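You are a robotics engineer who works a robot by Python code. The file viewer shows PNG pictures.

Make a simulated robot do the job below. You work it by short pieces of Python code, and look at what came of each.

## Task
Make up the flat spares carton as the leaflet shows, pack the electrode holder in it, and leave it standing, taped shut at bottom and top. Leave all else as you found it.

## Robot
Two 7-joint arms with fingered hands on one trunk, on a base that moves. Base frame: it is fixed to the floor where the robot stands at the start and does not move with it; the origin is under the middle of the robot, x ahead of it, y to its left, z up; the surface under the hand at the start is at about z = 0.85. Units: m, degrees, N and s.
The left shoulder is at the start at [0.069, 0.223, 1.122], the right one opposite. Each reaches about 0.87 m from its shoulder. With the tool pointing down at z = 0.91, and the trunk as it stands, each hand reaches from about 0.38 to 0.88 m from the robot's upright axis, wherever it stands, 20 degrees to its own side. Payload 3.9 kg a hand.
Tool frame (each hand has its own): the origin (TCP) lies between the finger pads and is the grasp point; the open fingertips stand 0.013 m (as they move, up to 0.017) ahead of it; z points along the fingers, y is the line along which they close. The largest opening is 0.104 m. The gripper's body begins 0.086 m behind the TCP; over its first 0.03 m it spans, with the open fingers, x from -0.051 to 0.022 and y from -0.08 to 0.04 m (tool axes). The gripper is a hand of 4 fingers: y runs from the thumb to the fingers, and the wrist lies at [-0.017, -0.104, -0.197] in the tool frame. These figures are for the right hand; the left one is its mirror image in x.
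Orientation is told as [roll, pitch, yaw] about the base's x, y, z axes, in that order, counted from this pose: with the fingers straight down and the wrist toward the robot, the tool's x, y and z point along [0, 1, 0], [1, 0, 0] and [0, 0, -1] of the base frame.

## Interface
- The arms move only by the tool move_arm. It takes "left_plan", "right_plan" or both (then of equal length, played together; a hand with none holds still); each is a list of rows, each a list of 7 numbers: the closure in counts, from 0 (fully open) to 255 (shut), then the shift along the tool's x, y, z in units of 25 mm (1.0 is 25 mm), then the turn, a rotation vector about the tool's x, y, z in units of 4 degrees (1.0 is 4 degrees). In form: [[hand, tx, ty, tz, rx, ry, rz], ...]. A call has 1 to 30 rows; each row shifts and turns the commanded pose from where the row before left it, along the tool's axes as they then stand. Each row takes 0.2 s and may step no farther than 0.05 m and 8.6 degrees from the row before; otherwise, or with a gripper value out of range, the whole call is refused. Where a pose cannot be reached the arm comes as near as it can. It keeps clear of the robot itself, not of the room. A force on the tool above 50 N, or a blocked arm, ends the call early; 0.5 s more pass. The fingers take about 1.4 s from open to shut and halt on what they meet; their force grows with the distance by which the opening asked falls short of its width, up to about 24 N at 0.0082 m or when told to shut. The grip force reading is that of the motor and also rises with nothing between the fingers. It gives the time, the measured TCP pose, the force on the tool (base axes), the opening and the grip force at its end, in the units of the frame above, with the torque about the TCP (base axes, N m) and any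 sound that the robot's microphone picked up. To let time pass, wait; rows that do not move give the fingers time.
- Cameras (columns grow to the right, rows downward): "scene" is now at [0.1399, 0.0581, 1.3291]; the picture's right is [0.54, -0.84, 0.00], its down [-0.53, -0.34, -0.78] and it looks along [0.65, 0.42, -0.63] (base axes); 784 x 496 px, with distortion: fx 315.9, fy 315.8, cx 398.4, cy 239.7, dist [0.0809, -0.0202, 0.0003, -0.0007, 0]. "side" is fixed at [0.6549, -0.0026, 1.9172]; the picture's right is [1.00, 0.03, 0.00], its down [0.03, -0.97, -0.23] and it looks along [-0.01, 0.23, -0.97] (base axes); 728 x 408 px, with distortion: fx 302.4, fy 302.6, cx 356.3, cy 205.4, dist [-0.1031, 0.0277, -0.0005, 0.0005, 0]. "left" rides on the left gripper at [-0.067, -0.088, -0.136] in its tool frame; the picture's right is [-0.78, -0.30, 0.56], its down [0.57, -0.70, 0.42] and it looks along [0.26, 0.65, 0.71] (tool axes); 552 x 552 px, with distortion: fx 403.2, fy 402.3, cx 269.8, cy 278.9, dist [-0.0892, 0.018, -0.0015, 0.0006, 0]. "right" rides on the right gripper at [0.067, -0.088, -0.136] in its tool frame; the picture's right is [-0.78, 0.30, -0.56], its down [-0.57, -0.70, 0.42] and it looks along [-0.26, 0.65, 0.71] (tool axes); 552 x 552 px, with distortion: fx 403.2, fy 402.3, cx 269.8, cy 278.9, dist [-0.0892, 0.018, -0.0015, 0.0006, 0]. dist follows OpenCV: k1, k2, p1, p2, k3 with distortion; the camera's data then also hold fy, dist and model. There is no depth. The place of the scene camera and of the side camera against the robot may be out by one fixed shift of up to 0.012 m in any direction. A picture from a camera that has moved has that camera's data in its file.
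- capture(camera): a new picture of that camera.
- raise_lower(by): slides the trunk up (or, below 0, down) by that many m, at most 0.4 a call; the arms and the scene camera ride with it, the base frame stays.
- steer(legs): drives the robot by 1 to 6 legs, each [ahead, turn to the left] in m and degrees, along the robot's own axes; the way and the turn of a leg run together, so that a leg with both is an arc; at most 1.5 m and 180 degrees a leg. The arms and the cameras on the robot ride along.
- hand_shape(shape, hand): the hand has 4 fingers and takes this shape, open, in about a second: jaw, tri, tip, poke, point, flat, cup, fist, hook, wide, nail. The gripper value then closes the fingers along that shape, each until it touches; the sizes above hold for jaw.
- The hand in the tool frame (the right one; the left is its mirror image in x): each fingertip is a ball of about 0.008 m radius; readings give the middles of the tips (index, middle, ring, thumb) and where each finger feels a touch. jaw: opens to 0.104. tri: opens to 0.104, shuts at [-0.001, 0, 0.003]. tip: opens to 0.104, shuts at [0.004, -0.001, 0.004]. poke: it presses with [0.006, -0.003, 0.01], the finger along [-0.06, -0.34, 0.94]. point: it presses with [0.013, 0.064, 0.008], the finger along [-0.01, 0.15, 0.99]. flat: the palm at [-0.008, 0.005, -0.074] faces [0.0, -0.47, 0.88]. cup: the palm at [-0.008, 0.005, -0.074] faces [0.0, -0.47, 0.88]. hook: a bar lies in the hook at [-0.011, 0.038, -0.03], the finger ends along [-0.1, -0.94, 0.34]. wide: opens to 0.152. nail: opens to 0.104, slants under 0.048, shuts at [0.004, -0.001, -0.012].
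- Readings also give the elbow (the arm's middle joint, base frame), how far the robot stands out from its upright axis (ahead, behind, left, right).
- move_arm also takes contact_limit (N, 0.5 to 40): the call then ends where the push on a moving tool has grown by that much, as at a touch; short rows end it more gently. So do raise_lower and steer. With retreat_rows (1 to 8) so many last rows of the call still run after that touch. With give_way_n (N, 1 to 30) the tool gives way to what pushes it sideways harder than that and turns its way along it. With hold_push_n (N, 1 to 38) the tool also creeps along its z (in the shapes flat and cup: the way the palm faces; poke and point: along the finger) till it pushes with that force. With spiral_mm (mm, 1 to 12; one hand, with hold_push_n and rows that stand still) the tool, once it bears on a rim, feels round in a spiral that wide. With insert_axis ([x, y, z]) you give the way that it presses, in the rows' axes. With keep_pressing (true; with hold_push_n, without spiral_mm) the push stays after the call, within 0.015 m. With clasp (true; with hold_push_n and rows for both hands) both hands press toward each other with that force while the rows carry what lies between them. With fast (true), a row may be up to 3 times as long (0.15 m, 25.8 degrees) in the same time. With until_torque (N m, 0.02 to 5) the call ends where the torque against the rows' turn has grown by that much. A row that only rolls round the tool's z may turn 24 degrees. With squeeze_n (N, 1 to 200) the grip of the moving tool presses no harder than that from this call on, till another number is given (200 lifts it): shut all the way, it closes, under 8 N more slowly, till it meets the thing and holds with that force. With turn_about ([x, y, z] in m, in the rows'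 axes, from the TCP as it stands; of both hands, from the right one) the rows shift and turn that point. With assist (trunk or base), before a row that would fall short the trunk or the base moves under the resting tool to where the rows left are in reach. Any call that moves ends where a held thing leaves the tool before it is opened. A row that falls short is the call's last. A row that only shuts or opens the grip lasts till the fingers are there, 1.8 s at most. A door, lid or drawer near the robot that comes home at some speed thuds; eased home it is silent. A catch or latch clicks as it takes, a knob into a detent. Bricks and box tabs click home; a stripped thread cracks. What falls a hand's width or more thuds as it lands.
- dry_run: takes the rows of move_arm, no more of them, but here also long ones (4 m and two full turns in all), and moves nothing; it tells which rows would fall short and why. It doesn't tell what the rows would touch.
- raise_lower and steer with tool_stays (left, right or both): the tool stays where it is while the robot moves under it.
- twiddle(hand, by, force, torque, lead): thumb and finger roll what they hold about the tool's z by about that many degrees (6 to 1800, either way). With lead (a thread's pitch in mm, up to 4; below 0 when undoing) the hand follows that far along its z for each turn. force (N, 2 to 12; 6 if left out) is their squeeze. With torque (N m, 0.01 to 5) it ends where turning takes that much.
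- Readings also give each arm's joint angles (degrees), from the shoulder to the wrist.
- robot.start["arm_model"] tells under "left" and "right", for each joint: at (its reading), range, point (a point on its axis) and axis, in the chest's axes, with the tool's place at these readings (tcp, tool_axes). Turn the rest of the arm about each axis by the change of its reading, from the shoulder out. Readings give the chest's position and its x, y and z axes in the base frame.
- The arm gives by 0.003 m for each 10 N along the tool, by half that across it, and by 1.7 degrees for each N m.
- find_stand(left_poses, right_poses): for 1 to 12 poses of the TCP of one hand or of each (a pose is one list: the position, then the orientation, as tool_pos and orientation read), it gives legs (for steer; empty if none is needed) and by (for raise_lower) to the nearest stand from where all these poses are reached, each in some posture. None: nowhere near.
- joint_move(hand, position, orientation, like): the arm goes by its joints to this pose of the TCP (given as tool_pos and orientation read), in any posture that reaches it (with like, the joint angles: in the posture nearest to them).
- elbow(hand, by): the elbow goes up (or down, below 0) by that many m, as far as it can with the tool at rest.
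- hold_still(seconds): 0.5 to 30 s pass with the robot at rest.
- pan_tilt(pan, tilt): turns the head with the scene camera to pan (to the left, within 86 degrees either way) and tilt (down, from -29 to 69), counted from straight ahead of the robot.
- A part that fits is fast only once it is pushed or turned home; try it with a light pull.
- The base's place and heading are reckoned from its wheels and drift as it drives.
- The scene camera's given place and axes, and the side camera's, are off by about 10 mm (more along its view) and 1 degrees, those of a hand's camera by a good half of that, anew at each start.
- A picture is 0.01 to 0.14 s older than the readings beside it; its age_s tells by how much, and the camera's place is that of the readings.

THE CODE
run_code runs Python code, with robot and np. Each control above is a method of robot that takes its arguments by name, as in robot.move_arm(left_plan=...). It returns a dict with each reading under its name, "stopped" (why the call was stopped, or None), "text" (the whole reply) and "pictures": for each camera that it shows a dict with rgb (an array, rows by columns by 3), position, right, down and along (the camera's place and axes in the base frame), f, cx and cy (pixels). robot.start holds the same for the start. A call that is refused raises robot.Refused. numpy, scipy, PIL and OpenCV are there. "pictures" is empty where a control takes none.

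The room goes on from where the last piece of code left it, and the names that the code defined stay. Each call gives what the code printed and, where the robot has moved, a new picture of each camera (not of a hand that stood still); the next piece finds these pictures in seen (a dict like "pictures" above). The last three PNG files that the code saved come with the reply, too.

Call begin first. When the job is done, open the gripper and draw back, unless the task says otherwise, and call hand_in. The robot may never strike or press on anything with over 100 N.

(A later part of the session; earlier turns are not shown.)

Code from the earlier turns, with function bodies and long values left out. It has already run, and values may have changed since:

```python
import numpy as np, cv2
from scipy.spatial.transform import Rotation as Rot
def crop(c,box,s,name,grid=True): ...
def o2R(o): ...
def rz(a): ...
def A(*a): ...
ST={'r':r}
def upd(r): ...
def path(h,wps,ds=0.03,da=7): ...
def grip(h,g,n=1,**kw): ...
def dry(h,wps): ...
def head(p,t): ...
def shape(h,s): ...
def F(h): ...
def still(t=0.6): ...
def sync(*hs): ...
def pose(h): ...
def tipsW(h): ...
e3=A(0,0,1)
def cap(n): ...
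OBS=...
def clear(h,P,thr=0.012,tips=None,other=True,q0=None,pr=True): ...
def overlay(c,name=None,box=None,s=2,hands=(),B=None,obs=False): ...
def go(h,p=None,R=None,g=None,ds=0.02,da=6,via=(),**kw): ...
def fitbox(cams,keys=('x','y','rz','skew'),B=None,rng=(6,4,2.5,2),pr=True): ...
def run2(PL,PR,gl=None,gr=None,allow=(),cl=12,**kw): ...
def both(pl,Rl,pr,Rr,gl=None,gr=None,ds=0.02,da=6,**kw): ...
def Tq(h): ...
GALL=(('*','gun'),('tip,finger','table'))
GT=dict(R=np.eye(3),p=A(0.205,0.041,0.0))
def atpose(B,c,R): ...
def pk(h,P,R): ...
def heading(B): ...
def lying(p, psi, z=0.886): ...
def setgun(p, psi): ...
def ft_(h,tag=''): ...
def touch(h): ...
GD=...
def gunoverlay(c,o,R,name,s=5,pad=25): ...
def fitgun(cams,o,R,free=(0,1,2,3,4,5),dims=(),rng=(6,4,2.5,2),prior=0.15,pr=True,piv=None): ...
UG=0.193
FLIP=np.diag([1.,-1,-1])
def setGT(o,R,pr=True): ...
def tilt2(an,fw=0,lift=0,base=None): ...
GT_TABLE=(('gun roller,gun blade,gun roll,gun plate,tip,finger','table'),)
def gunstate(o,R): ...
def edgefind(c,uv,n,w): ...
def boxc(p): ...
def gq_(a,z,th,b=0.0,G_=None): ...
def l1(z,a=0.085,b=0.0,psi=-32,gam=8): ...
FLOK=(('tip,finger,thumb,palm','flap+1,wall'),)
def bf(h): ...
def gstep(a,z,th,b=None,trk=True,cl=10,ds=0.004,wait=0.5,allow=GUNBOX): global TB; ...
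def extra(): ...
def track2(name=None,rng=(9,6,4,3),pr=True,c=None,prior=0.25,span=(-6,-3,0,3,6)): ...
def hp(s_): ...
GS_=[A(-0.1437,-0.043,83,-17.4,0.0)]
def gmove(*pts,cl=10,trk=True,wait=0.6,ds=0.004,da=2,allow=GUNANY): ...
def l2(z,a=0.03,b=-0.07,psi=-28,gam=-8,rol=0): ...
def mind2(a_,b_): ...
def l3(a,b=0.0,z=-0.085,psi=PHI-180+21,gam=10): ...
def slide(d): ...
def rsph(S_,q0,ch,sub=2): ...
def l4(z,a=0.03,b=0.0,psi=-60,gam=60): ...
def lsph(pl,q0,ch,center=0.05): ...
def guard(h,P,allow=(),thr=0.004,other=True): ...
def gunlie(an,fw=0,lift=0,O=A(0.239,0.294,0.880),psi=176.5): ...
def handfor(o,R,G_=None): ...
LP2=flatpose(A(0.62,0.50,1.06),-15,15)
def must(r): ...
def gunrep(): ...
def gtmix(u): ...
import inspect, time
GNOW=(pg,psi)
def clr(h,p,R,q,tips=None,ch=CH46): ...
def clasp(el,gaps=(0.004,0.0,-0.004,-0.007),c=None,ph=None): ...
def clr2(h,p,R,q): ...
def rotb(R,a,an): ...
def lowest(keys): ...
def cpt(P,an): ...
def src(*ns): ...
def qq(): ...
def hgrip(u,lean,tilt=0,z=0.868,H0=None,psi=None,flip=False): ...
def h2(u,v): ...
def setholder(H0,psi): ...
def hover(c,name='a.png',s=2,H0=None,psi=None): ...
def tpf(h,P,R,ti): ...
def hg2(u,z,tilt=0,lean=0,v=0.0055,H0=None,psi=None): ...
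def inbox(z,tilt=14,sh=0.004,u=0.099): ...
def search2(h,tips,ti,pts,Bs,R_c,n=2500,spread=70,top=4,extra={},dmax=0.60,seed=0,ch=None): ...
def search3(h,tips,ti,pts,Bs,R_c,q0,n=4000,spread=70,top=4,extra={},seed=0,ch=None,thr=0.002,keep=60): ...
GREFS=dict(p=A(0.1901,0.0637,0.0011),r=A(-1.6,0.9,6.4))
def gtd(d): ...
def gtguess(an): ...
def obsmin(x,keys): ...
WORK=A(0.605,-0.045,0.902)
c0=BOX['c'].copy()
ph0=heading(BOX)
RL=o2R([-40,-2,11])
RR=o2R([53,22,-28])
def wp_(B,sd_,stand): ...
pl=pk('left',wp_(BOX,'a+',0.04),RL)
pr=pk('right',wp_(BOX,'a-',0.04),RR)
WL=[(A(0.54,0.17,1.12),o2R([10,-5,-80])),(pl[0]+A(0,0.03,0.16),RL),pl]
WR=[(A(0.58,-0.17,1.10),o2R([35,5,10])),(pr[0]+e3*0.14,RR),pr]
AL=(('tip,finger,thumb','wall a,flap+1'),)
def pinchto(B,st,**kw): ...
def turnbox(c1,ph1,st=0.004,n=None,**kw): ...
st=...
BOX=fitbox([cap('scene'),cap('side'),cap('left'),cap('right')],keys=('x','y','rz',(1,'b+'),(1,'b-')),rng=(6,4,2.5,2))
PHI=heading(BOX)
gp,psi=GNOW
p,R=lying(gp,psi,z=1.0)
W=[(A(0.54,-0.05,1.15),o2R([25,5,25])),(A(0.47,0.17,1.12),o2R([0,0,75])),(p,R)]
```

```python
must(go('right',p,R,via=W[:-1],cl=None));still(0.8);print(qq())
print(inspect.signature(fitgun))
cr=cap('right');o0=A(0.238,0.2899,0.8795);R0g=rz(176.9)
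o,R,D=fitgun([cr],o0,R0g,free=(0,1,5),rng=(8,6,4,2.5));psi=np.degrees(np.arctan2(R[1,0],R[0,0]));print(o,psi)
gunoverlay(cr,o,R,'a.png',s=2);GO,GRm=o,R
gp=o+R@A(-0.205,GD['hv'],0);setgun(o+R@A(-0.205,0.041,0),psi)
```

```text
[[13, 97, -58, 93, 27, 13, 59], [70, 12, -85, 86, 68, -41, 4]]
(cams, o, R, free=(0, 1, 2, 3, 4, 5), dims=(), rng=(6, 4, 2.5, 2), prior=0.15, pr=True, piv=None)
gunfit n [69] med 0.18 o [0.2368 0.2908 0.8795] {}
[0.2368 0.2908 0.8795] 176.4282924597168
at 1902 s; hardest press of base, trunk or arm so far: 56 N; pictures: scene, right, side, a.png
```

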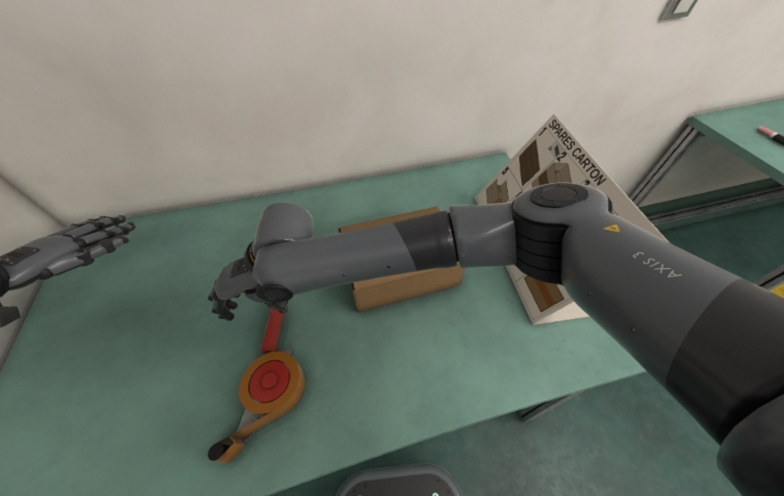

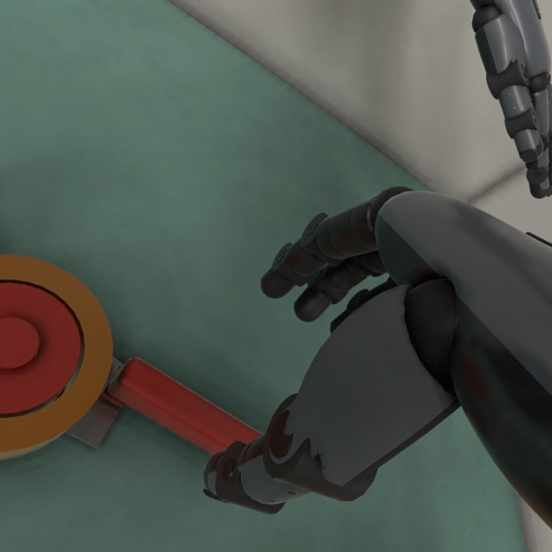

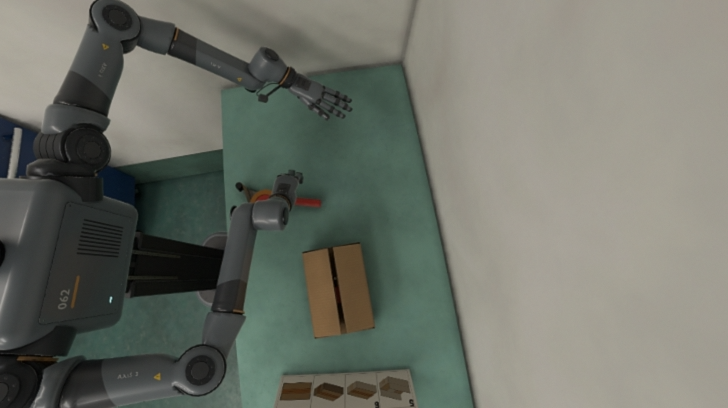

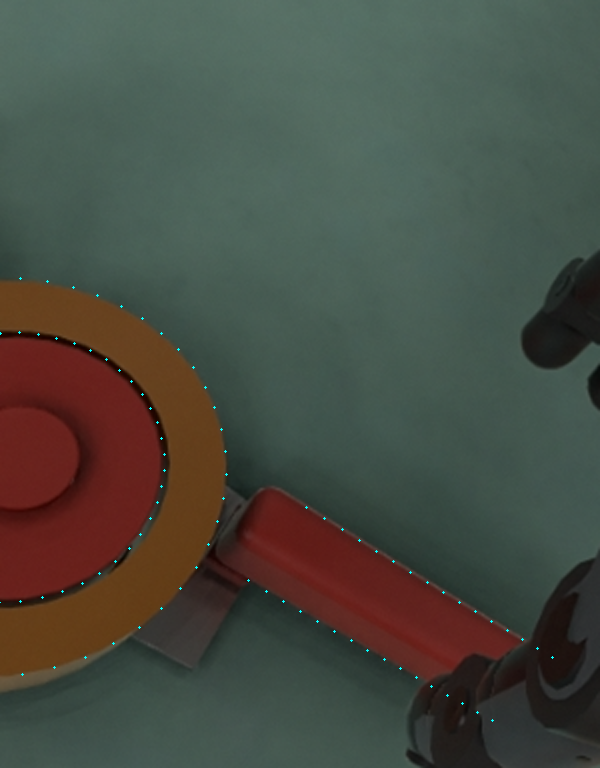

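```python
upd(robot.elbow(hand='right',by=-0.05));still(0.5);sync('right');print(qq())
gq=o+R@A(-UG,GD['hv']+0.008,0);p,Rg=lying(gq,psi,z=0.8845)
print(dry('right',[(p,Rg)]).split('\n')[0])
must(go('right',p+A(0,0,0.03),Rg,allow=GALL,cl=6));must(go('right',p,Rg,allow=GALL,cl=4,ds=.006));still(0.5);ft_('right')
cr=cap('right');o,R,D=fitgun([cr],o,R,free=(0,1,5),rng=(4,2.5,2))
grip('right',255,1,squeeze_n=200);still(0.8);ft_('right');print(ST['r']['right_fingertips'],touch('right'))
cr=cap('right');o,R,D=fitgun([cr],o,R,free=(0,1,5),rng=(4,2.5,2));gunoverlay(cr,o,R,'a.png',s=2)
setGT(o,R);GRIP0=pose('right');GT0=GT['p'].copy();JT=np.array(ST['r']['right_fingertips'])
for k in ('gun handle','gun roll','gun nose'): OBS.pop(k,None)
W=[tilt2(15,0.01),tilt2(30,0.03),tilt2(45,0.07),tilt2(57,0.105,0.002),tilt2(68,0.14,0.008),tilt2(80,0.18,0.025),tilt2(90,0.21,0.04)]
print(dry('right',W).split('\n')[0]);clear('right',path('right',W,0.02,6));print(qq())
```

```text
[[13, 97, -58, 93, 27, 13, 59], [60, 10, -76, 85, 61, -50, -2]]
every row is in reach
 r Ftool [ 0.1 -0.1  0.1] Ttool [ 0.    0.01 -0.01] gap 0.0742 gf 0.1  []
gunfit n [70] med 0.36 o [0.2382 0.2893 0.8795] {}
 r Ftool [ 0.9 -0.5  0.2] Ttool [-0.01  0.01 -0.01] gap 0.0212 gf 24.4  []
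[[0.0093, 0.0265, 0.0037], [-0.0106, 0.0273, 0.0015], [-0.0321, 0.028, 0.0001], [-0.0002, -0.0054, 0.0024]] ['right_touch: [[0.0086, 0.0221, 0.0036], [-0.0113, 0.0203, 0.0035], [-0.0321, 0.0209, -0.0002], [-0.0001, -0.0004, 0.0017]]']
gunfit n [71] med 0.24 o [0.2381 0.2891 0.8795] {}
GT p [0.1895 0.0441 0.0063] rot [ 0.3 -0.2  0.7]
every row is in reach
clear right n 17 margin 27 err 0.000 q [ 42.   4. -97.  87. -56. -70.  15.] {('gun roller', 'table'): (0.002, 0), ('gun blade', 'table'): (0.01, 0), ('gun roll', 'table'): (0.006, 0), ('gun plate', 'table'): (-0.003, 0)}
[[13, 97, -58, 93, 27, 13, 59], [51, 3, -82, 71, 58, -38, -10]]
at 1915 s; hardest press of base, trunk or arm so far: 56 N; pictures: scene, right, side, a.png
```

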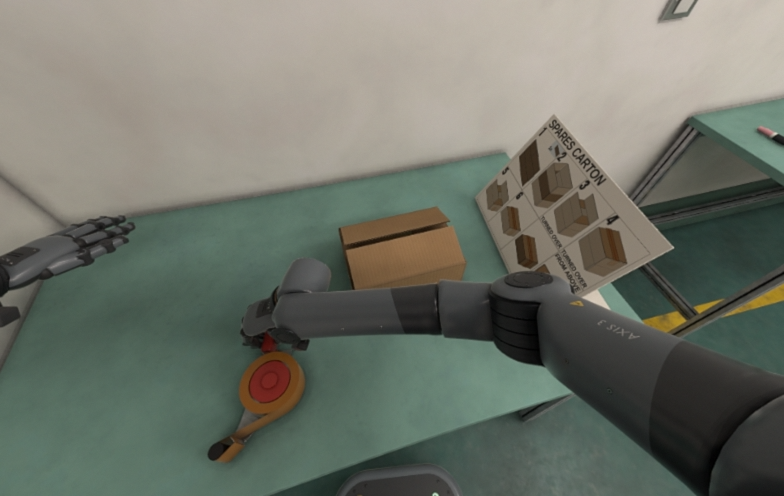

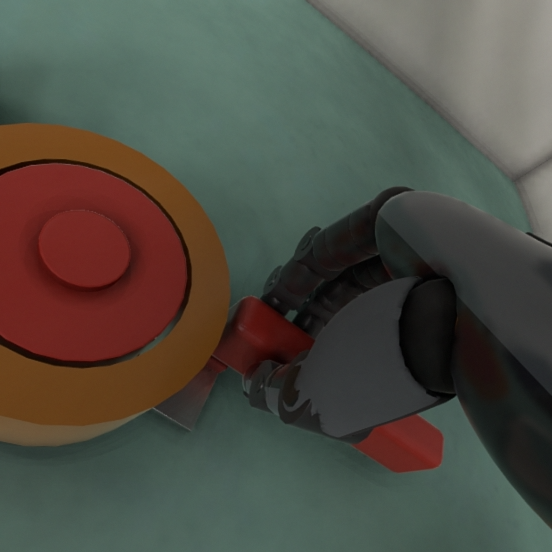

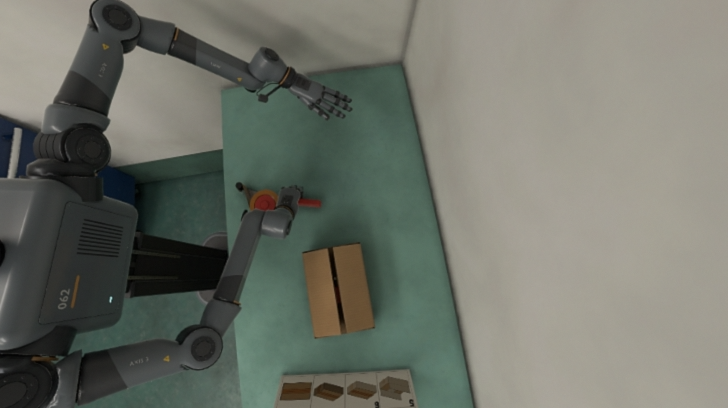

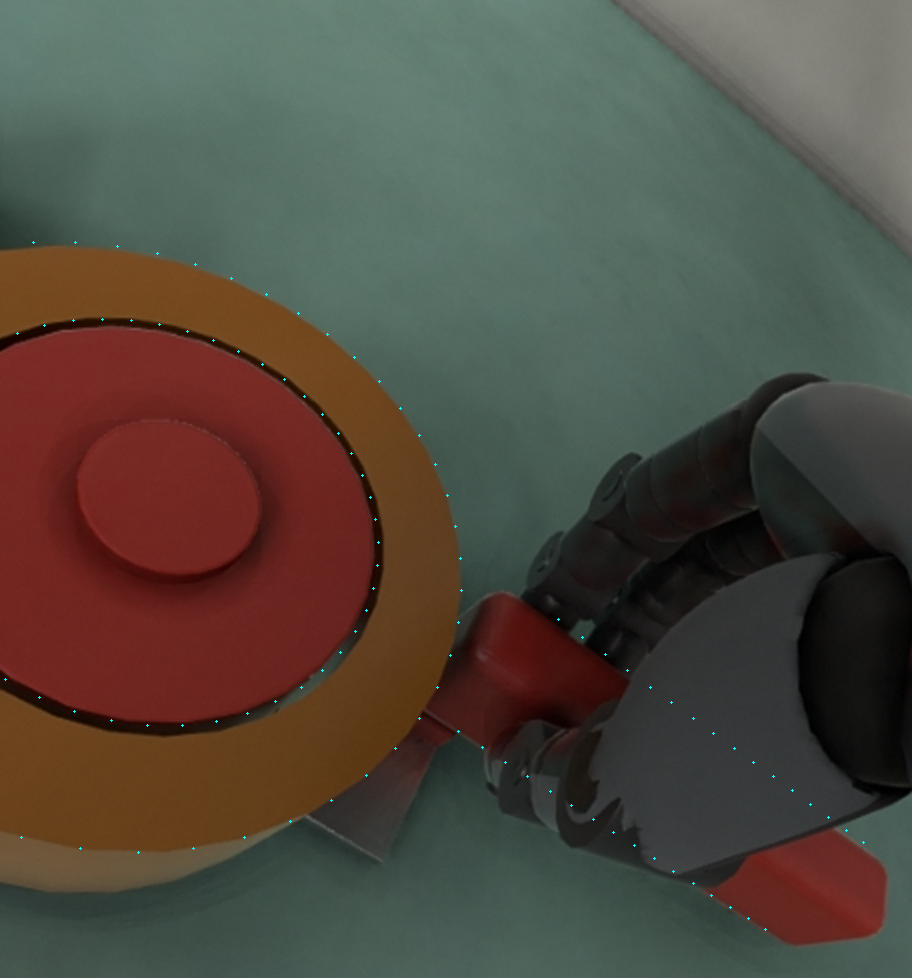

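```python
track2()
for w in W:
    must(go('right',*w,allow=GT_TABLE,cl=8,ds=0.01,da=3));still(0.5);ft_('right');o,R=track2()
print(qq(),ST['r']['right_fingertips'],touch('right'))
gunoverlay(cap('right'),o,R,'a.png',s=2);
```

```text
track 0.97 GT [0.1888 0.0452 0.0073] [-0.  -0.6  1.2] th,lean,yaw [178.7  89.5  -0.2] roller [ 0.4034 -0.2911 -0.0775]
 r Ftool [-0.8 -0.7  2.2] Ttool [-0.07 -0.04 -0.02] gap 0.0212 gf 23.6  []
  track 0.94 GT [0.1888 0.0477 0.0072] [-2.9 -1.3  1.3] th,lean,yaw [133.9  73.6   1.2] roller [ 0.4057 -0.2872 -0.076 ]
 r Ftool [ 1.5 -0.5  2.7] Ttool [-0.04 -0.09  0.02] gap 0.0208 gf 23.7  []
  track 0.92 GT [0.1871 0.0524 0.0102] [-2.9 -1.9  3. ] th,lean,yaw [116.9  57.8   4.9] roller [ 0.4069 -0.2703 -0.078 ]
 r Ftool [ 2.8 -0.1  2.1] Ttool [-0.01 -0.08  0.02] gap 0.0205 gf 23.6  []
  track 0.82 GT [0.1879 0.0543 0.0166] [-1.9 -3.8  3.3] th,lean,yaw [107.1  41.2   9.2] roller [ 0.3994 -0.2335 -0.0825]
 r Ftool [ 3.5 -0.2  2.3] Ttool [-0.   -0.11  0.02] gap 0.0205 gf 23.9  []
  track 0.84 GT [0.186  0.0548 0.0227] [-1.1 -5.6  3.4] th,lean,yaw [101.5  27.6  12. ] roller [ 0.3888 -0.1991 -0.0833]
 r Ftool [ 4.3 -0.2  1.4] Ttool [ 0.02 -0.09  0.03] gap 0.0205 gf 23.9  []
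  track 0.85 GT [0.1865 0.0519 0.0201] [-2.1 -4.8  3. ] th,lean,yaw [97.7 17.1 12.1] roller [ 0.3794 -0.1717 -0.078 ]
 r Ftool [3.4 0.6 0.3] Ttool [-0.01 -0.03  0.05] gap 0.0204 gf 24.3  []
  track 0.87 GT [0.187  0.0521 0.0157] [-2.2 -3.7  3.2] th,lean,yaw [94.7  6.3 12.6] roller [ 0.371  -0.1392 -0.0639]
 r Ftool [ 4.2 -0.1  0.4] Ttool [0.03 0.05 0.03] gap 0.0204 gf 23.2  []
  track 0.92 GT [0.187  0.0533 0.0127] [-1.9 -2.6  3.2] th,lean,yaw [92.5 -2.5 12.6] roller [ 0.3661 -0.1165 -0.0498]
[[13, 97, -58, 93, 27, 13, 59], [52, 3, -104, 88, -47, -77, 20]] [[0.009, 0.0256, 0.0038], [-0.0115, 0.0261, 0.0031], [-0.0324, 0.0258, -0.0004], [-0.0001, -0.0065, 0.0022]] ['right_touch: [[0.0096, 0.0218, 0.0036], [-0.0104, 0.0205, 0.005], [-0.0308, 0.0198, -0.0005], [0.0002, -0.0012, 0.0019]]']
at 1931 s; hardest press of base, trunk or arm so far: 56 N; pictures: scene, right, side, a.png
```

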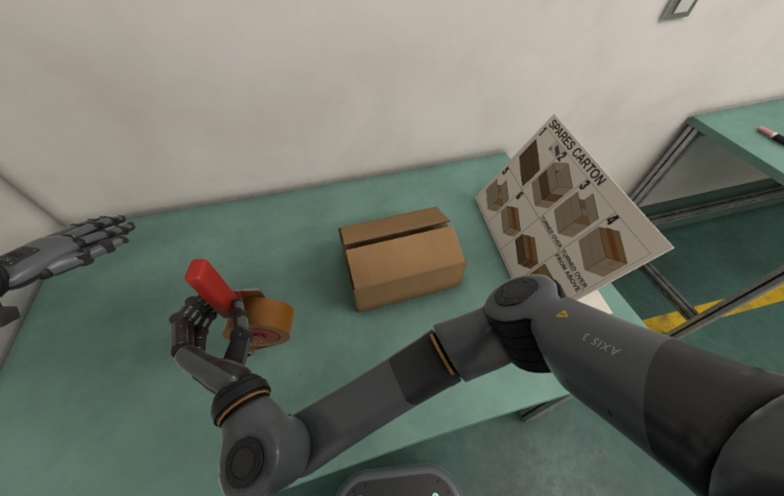

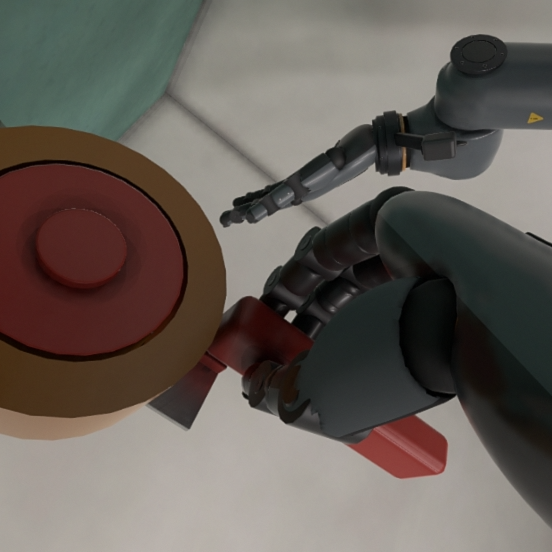

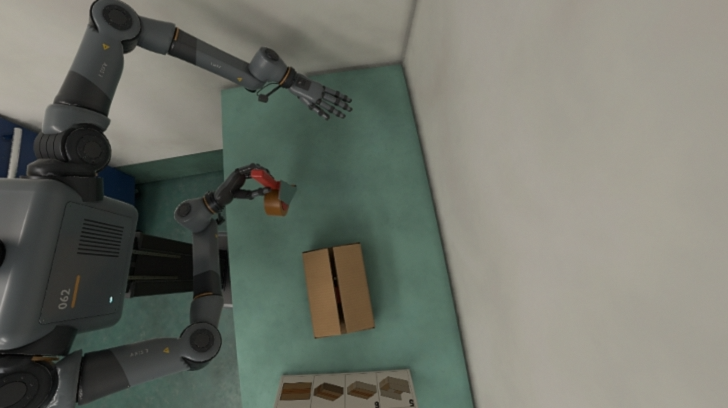

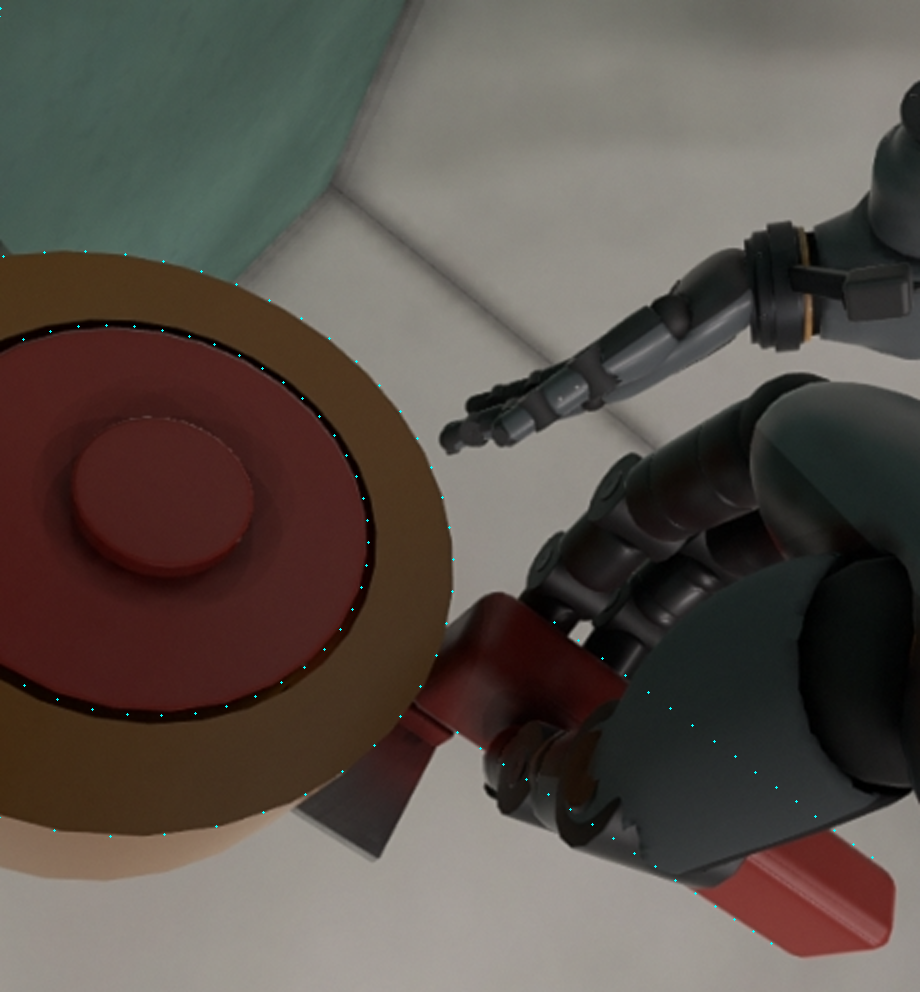

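```python
def reref(pr=True):
    # make the in-hand model and the run state agree with the tracked gun and the commanded hand pose
    GREFS['p']=GT['p'].copy();GREFS['r']=np.degrees(Rot.from_matrix(GT['R']).as_rotvec())
    p,Rt=pose('right');o=p+Rt@GT['p'];R=Rt@GT['R']@FLIP;c=boxc(o)
    GS_[0]=A(c[0],c[2],gunstate(o,R)[0],GREFS['r'][2],c[1])
    if pr: print('reref',np.round(GS_[0],4))
W=[gq_(0.26,0.0,82,b=-0.03),gq_(0.22,0.08,80),gq_(0.0,0.08,80),gq_(-0.175,0.075,80),gq_(-0.175,-0.044,80)]
print(dry('right',W).split('\n')[0]);w=clear('right',path('right',W,0.02,6),thr=0.03)
must(go('right',*W[2],via=W[:2],cl=None,ds=0.015,da=3));still(0.6);track2()
W=[gq_(-0.175,0.075,80),gq_(-0.175,-0.044,80)]
must(go('right',*W[0],cl=None,ds=0.015,da=3));must(go('right',*W[1],cl=5,ds=0.012,da=3));still(0.8);ft_('right');track2();reref();print(qq())
head(-12,52)
```

```text
every row is in reach
clear right n 38 margin 24 err 0.000 q [  6.  52. -25.  92. -35.  26. -19.] {('gun roller', 'wall a-'): (0.029, 35)}
  track 0.90 GT [0.1867 0.06   0.0089] [-1.8 -1.1  5.1] th,lean,yaw [81.9  1.4  0.4] roller [ 0.0068 -0.0048  0.0792]
 r Ftool [ 4.1  1.2 -0.2] Ttool [-0.02  0.03  0.07] gap 0.0212 gf 23.8  []
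  track 0.84 GT [0.1848 0.0633 0.0058] [-2.1 -0.8  6.1] th,lean,yaw [81.2  0.3 -0.5] roller [-0.1715 -0.0033 -0.0431]
reref [-0.1713 -0.043  81.006   6.053  -0.003 ]
[[13, 97, -57, 93, 27, 13, 59], [3, 42, -15, 89, -53, 34, -12]]
at 1950 s; hardest press of base, trunk or arm so far: 56 N; pictures: scene, right, side
```

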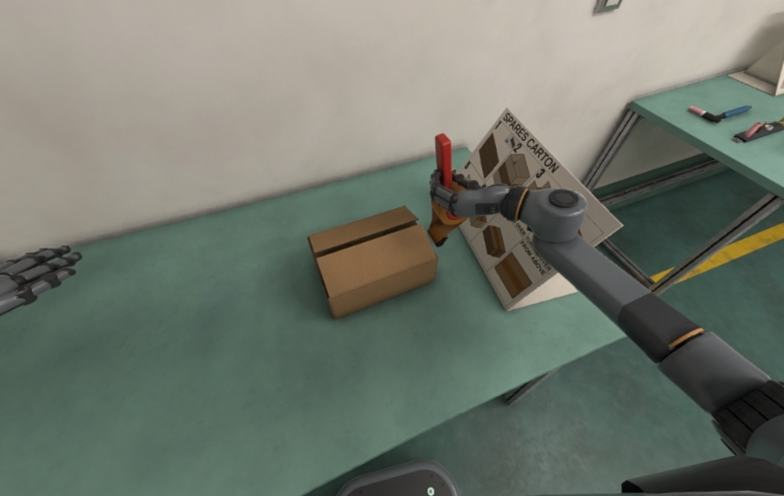

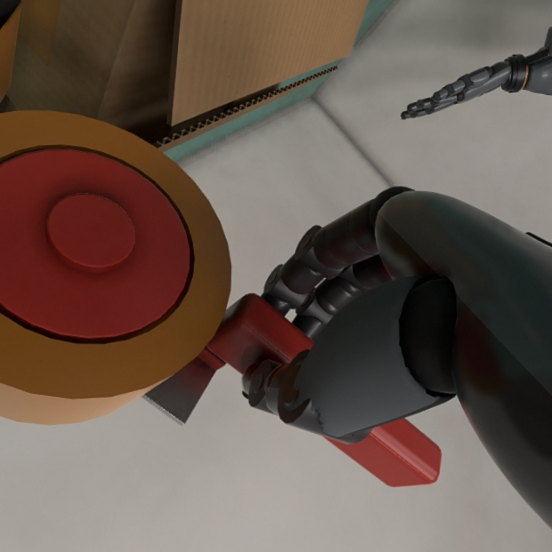

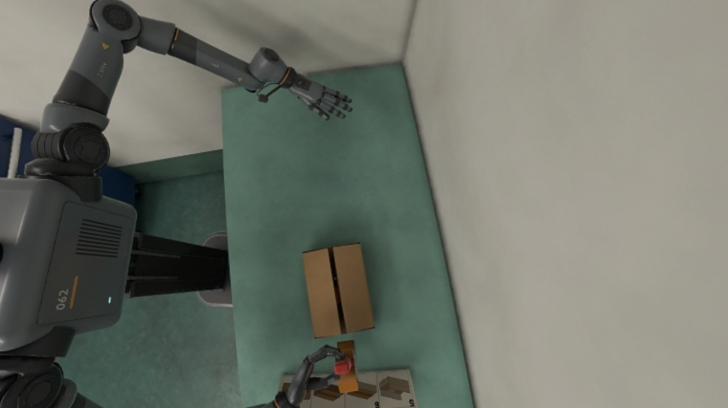

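```python
W=[(l1(0.10,a=0.24,b=-0.03)[0],l1(0)[1]),l1(0.06)]
print(dry('left',W).split('\n')[0]);clear('left',path('left',W,0.02,6),thr=0.025)
must(go('left',*W[-1],via=W[:-1],cl=None));still(0.5);print(qq())
BOX=fitbox([cap('scene'),cap('side'),cap('left')],keys=('x','y','rz'),rng=(4,2.5,2));PHI=heading(BOX)
print(np.round([boxc(x) for x in tipsW('left')],4).tolist())
for z in (0.035,0.02,0.01):
    must(go('left',*l1(z),allow=FLOK,cl=8,ds=0.006));still(0.5);print(z,np.round(F('left'),1),touch('left'))
print(qq())
```

```text
every row is in reach
clear left n 24 margin 18 err 0.000 q [  5.  43. -47. 112.  -1. -31.  38.] {('tip', 'flap+1 b+'): (0.023, 23)}
[[2, 40, -44, 112, 1, -32, 32], [3, 42, -15, 89, -53, 34, -12]]
box c [ 0.5844 -0.1554  0.902 ] skew 0.0 a [-0.024  1.     0.   ] c [0. 0. 1.] n [153, 154, 91] med 0.47 {}
[[0.0803, -0.0137, 0.0623], [0.0908, 0.0143, 0.0661], [0.1165, 0.0268, 0.0683], [0.0912, -0.0617, 0.072]]
0.035 [-0.2 -0.2  0.2] []
0.02 [ 0.6 -0.2  2.8] ['left_touch: [[-0.0157, 0.0949, -0.0182], [0.0098, 0.1006, -0.0138], -, -]']
0.01 [ 0.7 -0.3  3.8] ['left_touch: [[-0.016, 0.094, -0.0184], [0.0099, 0.1024, -0.0143], -, -]']
[[0, 35, -44, 104, -4, -25, 31], [3, 42, -15, 89, -53, 34, -12]]
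at 1961 s; hardest press of base, trunk or arm so far: 56 N; pictures: scene, left, side
```

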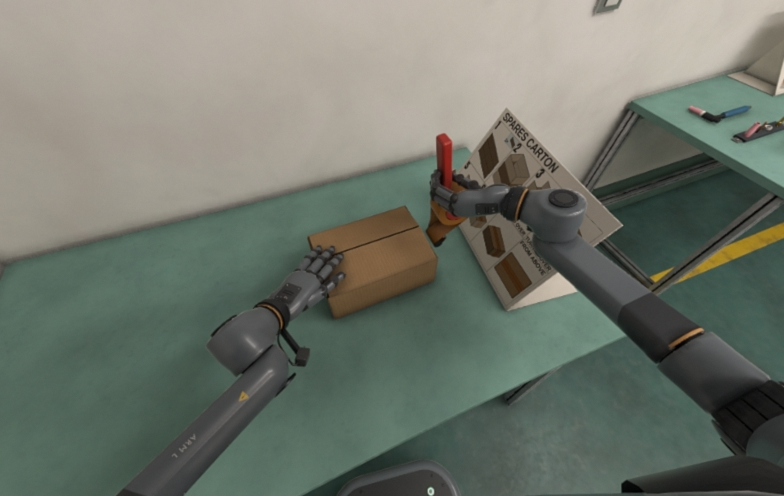

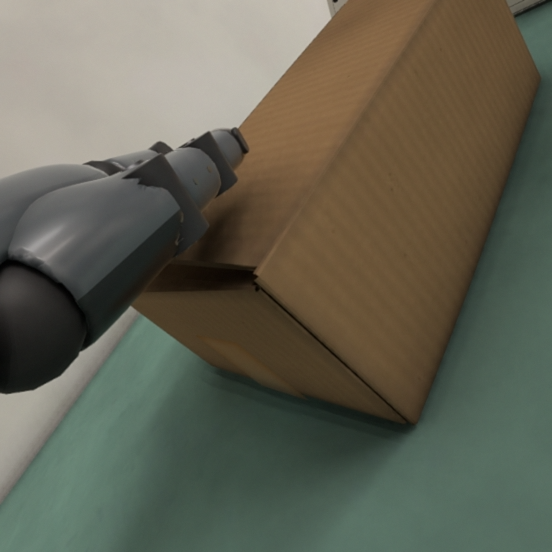

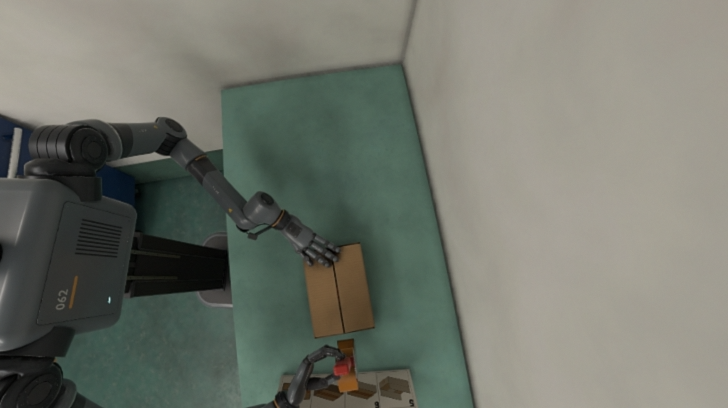

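```python
for z in (0.004,0.0,-0.003,-0.006,-0.009,-0.011,-0.013,-0.015):
    must(go('left',*l1(z),allow=FLOK,cl=10,ds=0.004));still(0.5);print(z,np.round(F('left'),1),np.round([boxc(x)[2]-0.008 for x in tipsW('left')],4),len(touch('left')))
    if F('left')[2]>10.5: break
ZL=z;print(touch('left'))
BOX['fl'][1,'b+']=BOX['fl'][1,'b-']=90.;BOX['fl'][1,'a+']=BOX['fl'][1,'a-']=94.
cs=cap('scene');cd=cap('side');cl_=cap('left');cr=cap('right');B=fitbox([cs,cd,cl_],keys=('x','y','z','rz'));print(np.round(B['c']-BOX['c'],4),heading(B))
overlay(cr,'a.png',box=(0,0,420,200),s=3,B=B);overlay(cl_,'b.png',box=(100,0,552,440),s=2,B=B);
```

```text
0.004 [-0.2 -0.7  4.5] [0.005  0.0056 0.0087 0.0116] 1
0.0 [-0.9 -0.2  3.4] [0.007  0.0037 0.0039 0.0072] 1
-0.003 [-0.7 -0.1  4.6] [-0.0003 -0.0036  0.0026  0.0053] 1
-0.006 [-1.7  0.5  5.2] [-0.0037  0.0056  0.0041  0.0033] 1
-0.009 [-1.1  0.2  5.9] [ 0.0013 -0.0037 -0.0018 -0.0011] 1
-0.011 [0.1 0.2 7.8] [-0.0034 -0.0033 -0.0021  0.0009] 1
-0.013 [ 0.6 -0.2  9.9] [-0.0052 -0.0034 -0.0023  0.0004] 1
!! left err 0.0068 1.9
-0.015 [ 0.3  0.1 11.3] [-0.0049 -0.0037 -0.0026 -0.0001] 1
['left_touch: [[-0.0174, 0.0944, -0.0195], [0.0116, 0.1037, -0.0146], -, -]']
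box c [ 0.5844 -0.1555  0.9018] skew 0.0 a [-0.018  1.     0.   ] c [0. 0. 1.] n [147, 153, 78] med 0.51 {}
[ 0.0001 -0.0001 -0.0002] 101.35433503086976
at 1971 s; hardest press of base, trunk or arm so far: 56 N; pictures: scene, left, side, a.png, b.png
```

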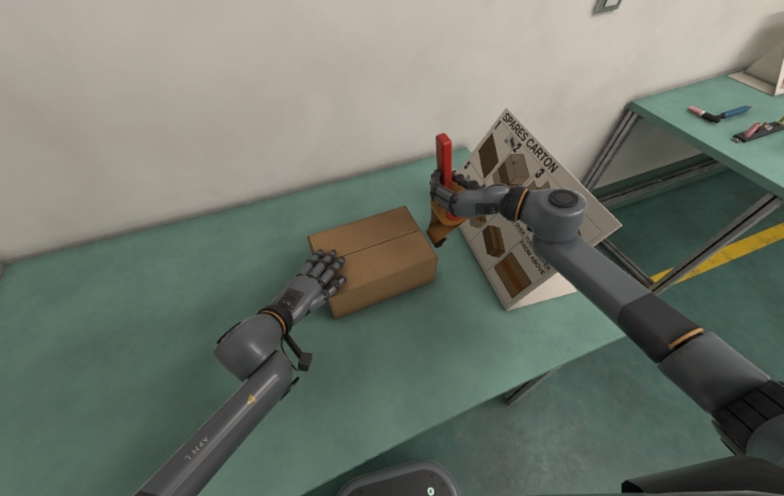

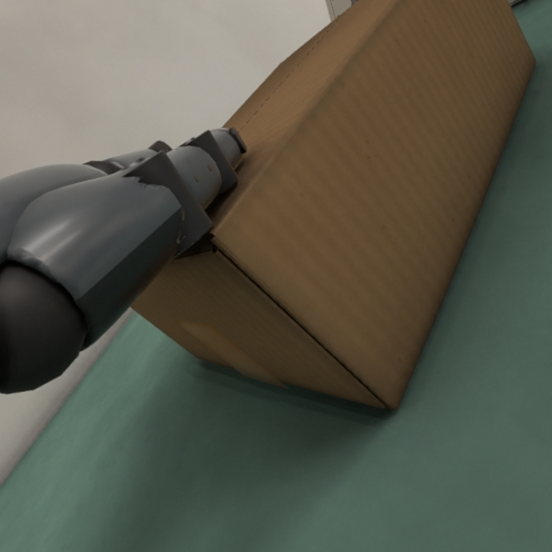

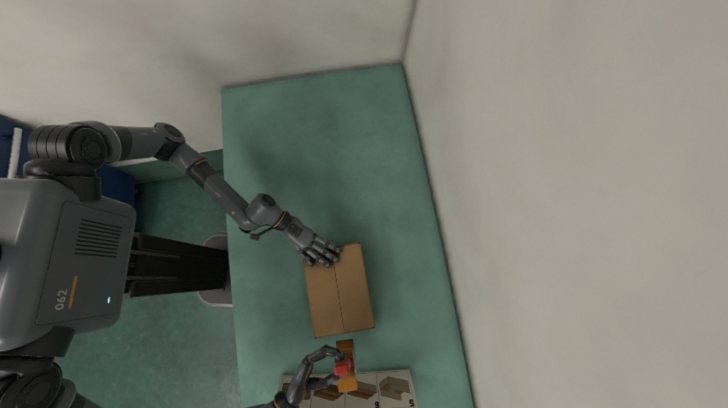

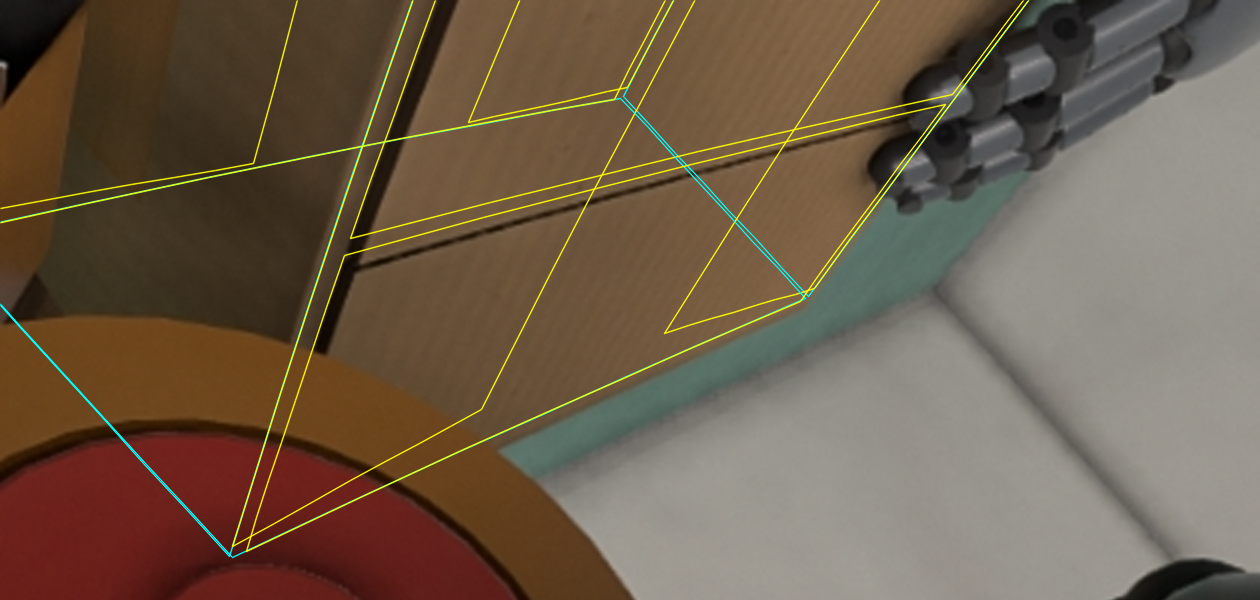

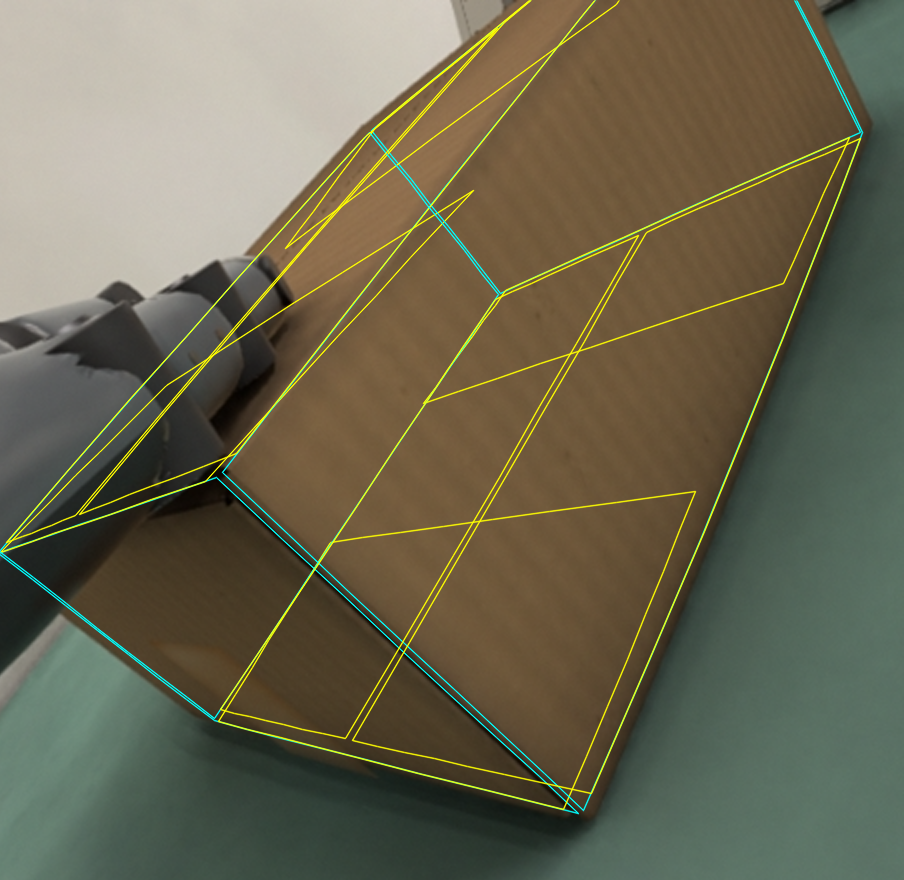

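```python
BOX=atpose(BOX,A(B['c'][0],B['c'][1],0.902),B['R']);PHI=heading(BOX);track2();reref()
gmove((-0.150,-0.045,80,6,0.002),ds=0.006)
gmove((-0.1445,-0.045,80,3),trk=False)
for d in (-3,-9,-14):
    f=gmove((-0.1440,-0.045,80,d))
    if abs(f[0])>4.5: break
print(qq())
```

```text
track 0.81 GT [0.1827 0.0666 0.0051] [-1.3 -0.2  7.3] th,lean,yaw [82.5  0.6  0.5] roller [-0.1665 -0.0041 -0.0423]
reref [-0.1674 -0.0418 82.2946  7.3338 -0.003 ]
[-0.15, -0.045, 80.0, 6.0, 0.002] R F [-0.2  0.1  0.2] Tz 0.07 L F [ 0.2  0.8 11.7]  []
  track 0.83 GT [0.1855 0.0646 0.0044] [-1.3  0.2  6.5] th,lean,yaw [80.6  0.1  0.3] roller [-0.149   0.0025 -0.0462]
[-0.1445, -0.045, 80.0, 3.0, 0.002] R F [-0.8  0.2  0.1] Tz -0.05 L F [ 0.3  0.4 12.2]  []
[-0.144, -0.045, 80.0, -3.0, 0.002] R F [-1.8 -0.1  0.1] Tz -0.26 L F [ 0.5 -0.3 12.2]  []
  track 0.93 GT [0.1923 0.0342 0.0041] [-2.   0.2 -2.2] th,lean,yaw [80.8  0.1 -0.9] roller [-0.1443  0.0015 -0.0458]
[-0.144, -0.045, 80.0, -9.0, 0.002] R F [-2.6 -0.3  0.2] Tz -0.44 L F [-0.2  0.5 12.2]  []
  track 0.86 GT [0.194  0.0138 0.0047] [-2.2  0.6 -7.3] th,lean,yaw [81.3  0.4 -0.7] roller [-0.1459  0.0013 -0.0477]
[-0.144, -0.045, 80.0, -14.0, 0.002] R F [-2.9  0.3  0.6] Tz -0.51 L F [ 0.8  0.3 11.9]  []
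  track 0.82 GT [ 0.1954 -0.001   0.0038] [ -2.4   0.4 -11.8] th,lean,yaw [81.5  0.3 -0.9] roller [-0.1443  0.0015 -0.0484]
[[-1, 32, -43, 99, -6, -20, 30], [2, 31, -14, 85, -44, 38, -14]]
at 1981 s; hardest press of base, trunk or arm so far: 56 N; pictures: scene, right, side
```

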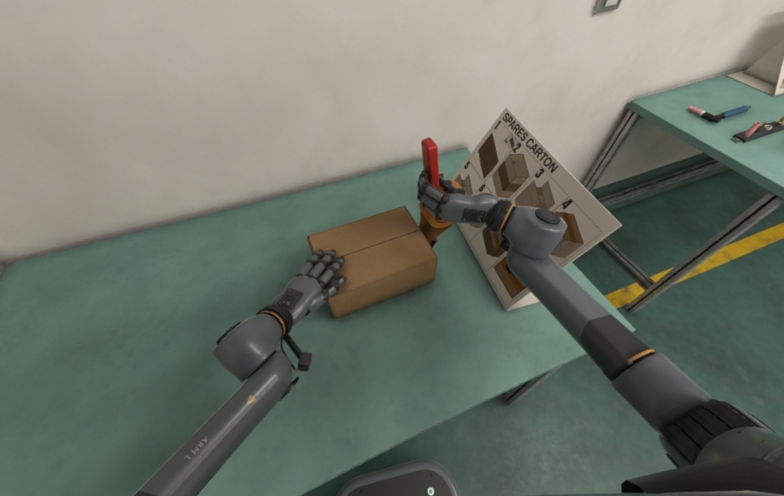

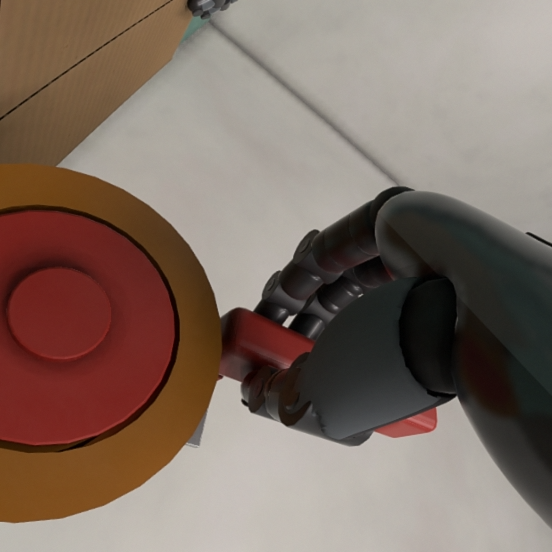

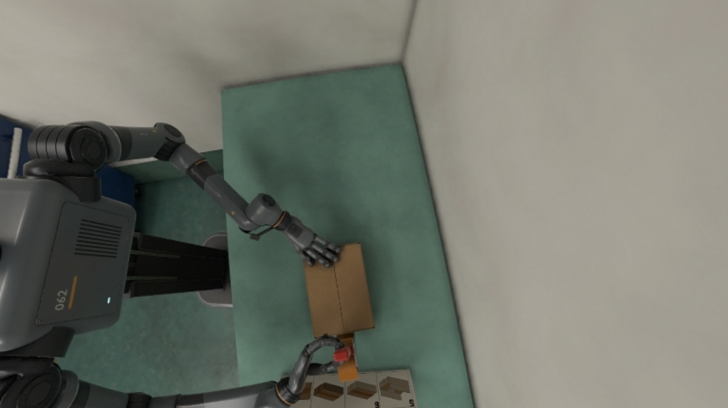

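```python
reref()
for d in (-16,-19,-22,-24):
    f=gmove((-0.1430,-0.047,81,d,0.002))
    if abs(f[0])>4.5: break
print(qq(),ST['r']['right_fingertips'],touch('right'))
```

```text
reref [ -0.1409  -0.049   82.1567 -11.842    0.0008]
[-0.143, -0.047, 81.0, -16.0, 0.002] R F [-3.6 -0.2  0.5] Tz -0.59 L F [ 0.5  0.5 11.4]  ['heard: rip']
  track 0.71 GT [ 0.1937 -0.0135  0.0028] [ -3.3   0.5 -15. ] th,lean,yaw [81.1 -0.3 -1. ] roller [-0.1451  0.0016 -0.0466]
[-0.143, -0.047, 81.0, -19.0, 0.002] R F [-4.1  0.2  0.7] Tz -0.72 L F [ 0.5  0.1 12. ]  []
  track 0.68 GT [ 0.1932 -0.0215  0.0048] [ -6.1  -0.9 -17. ] th,lean,yaw [81.9 -1.7 -3.8] roller [-0.1453  0.003  -0.0463]
[-0.143, -0.047, 81.0, -22.0, 0.002] R F [-5.1 -0.1  0.3] Tz -0.83 L F [ 0.8  0.  12.1]  []
  track 0.62 GT [ 0.1918 -0.0284  0.0058] [ -7.4  -2.3 -19.1] th,lean,yaw [82.7 -3.5 -5. ] roller [-0.1434  0.006  -0.0469]
[[-1, 32, -43, 99, -6, -20, 30], [2, 27, -12, 84, -40, 40, -15]] [[0.0086, 0.0212, 0.0023], [-0.0106, 0.028, 0.0039], [-0.0334, 0.0349, 0.0003], [-0.0011, -0.0103, 0.0028]] ['right_touch: [[0.0068, 0.0157, 0.0026], [-0.0124, 0.023, 0.0043], [-0.0342, 0.031, -0.0004], [0.0, -0.0047, 0.0031]]']
at 1985 s; hardest press of base, trunk or arm so far: 56 N; pictures: scene, right, side
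```

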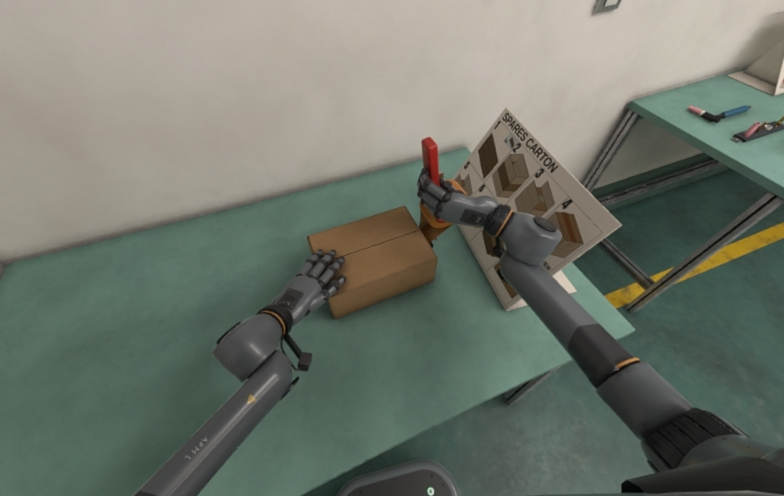

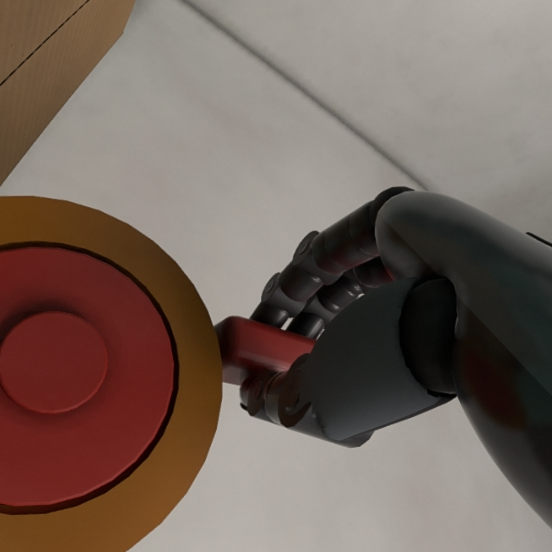

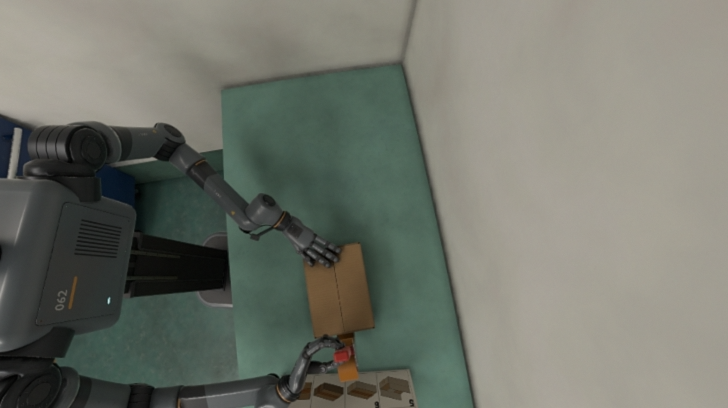

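```python
KP=[(-0.143,-0.034,75,-22,0.002),(-0.143,-0.020,66,-22,0.002),(-0.143,-0.008,56,-21.5,0.002),(-0.143,0.0,48,-20.5,0.002),(-0.132,0.011,45,-17,0.002),(-0.04,0.011,47,-16,0.002),(0.015,0.011,48,-16,0.002)]
print(dry('right',[hp(k) for k in KP]).split('\n')[0])
for k in KP[:4]:
    f=gmove(k);print(qq()[1])
cs=cap('scene');crop(cs,(370,170,490,290),8,'a.png')
```

```text
every row is in reach
[-0.143, -0.034, 75.0, -22.0, 0.002] R F [-5.1  0.2  0.1] Tz -0.86 L F [ 0.8  0.6 11.8]  ['heard: rip']
  track 0.70 GT [ 0.1945 -0.0301  0.0053] [ -6.5  -2.2 -19.1] th,lean,yaw [76.8 -2.7 -4.3] roller [-0.1441  0.0043 -0.0363]
[2, 29, -14, 89, -44, 35, -14]
[-0.143, -0.02, 66.0, -22.0, 0.002] R F [-5.9 -0.1  0.1] Tz -0.81 L F [ 0.3  0.5 12. ]  []
  track 0.68 GT [ 0.1936 -0.0299  0.0038] [ -7.8  -1.5 -19.5] th,lean,yaw [67.6 -1.2 -5.8] roller [-0.1444  0.0043 -0.022 ]
[2, 33, -19, 94, -51, 28, -12]
[-0.143, -0.008, 56.0, -21.5, 0.002] R F [-5.4  0.1 -0.3] Tz -0.72 L F [ 1.  -0.1 11.7]  ['heard: rip']
  track 0.68 GT [ 0.1939 -0.0261  0.0028] [ -8.9  -1.2 -18.7] th,lean,yaw [57.8  0.6 -6.9] roller [-0.1427  0.0026 -0.0105]
[6, 40, -26, 98, -60, 18, -6]
[-0.143, 0.0, 48.0, -20.5, 0.002] R F [-4.6  0.4  1.6] Tz -0.62 L F [ 0.8  0.6 13.6]  []
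  track 0.70 GT [ 0.194  -0.0244  0.0032] [ -7.8  -1.2 -18. ] th,lean,yaw [50.   0.9 -5.6] roller [-0.1429  0.0026 -0.0034]
[13, 48, -37, 101, -67, 8, 3]
at 1996 s; hardest press of base, trunk or arm so far: 56 N; pictures: scene, right, side, a.png
```

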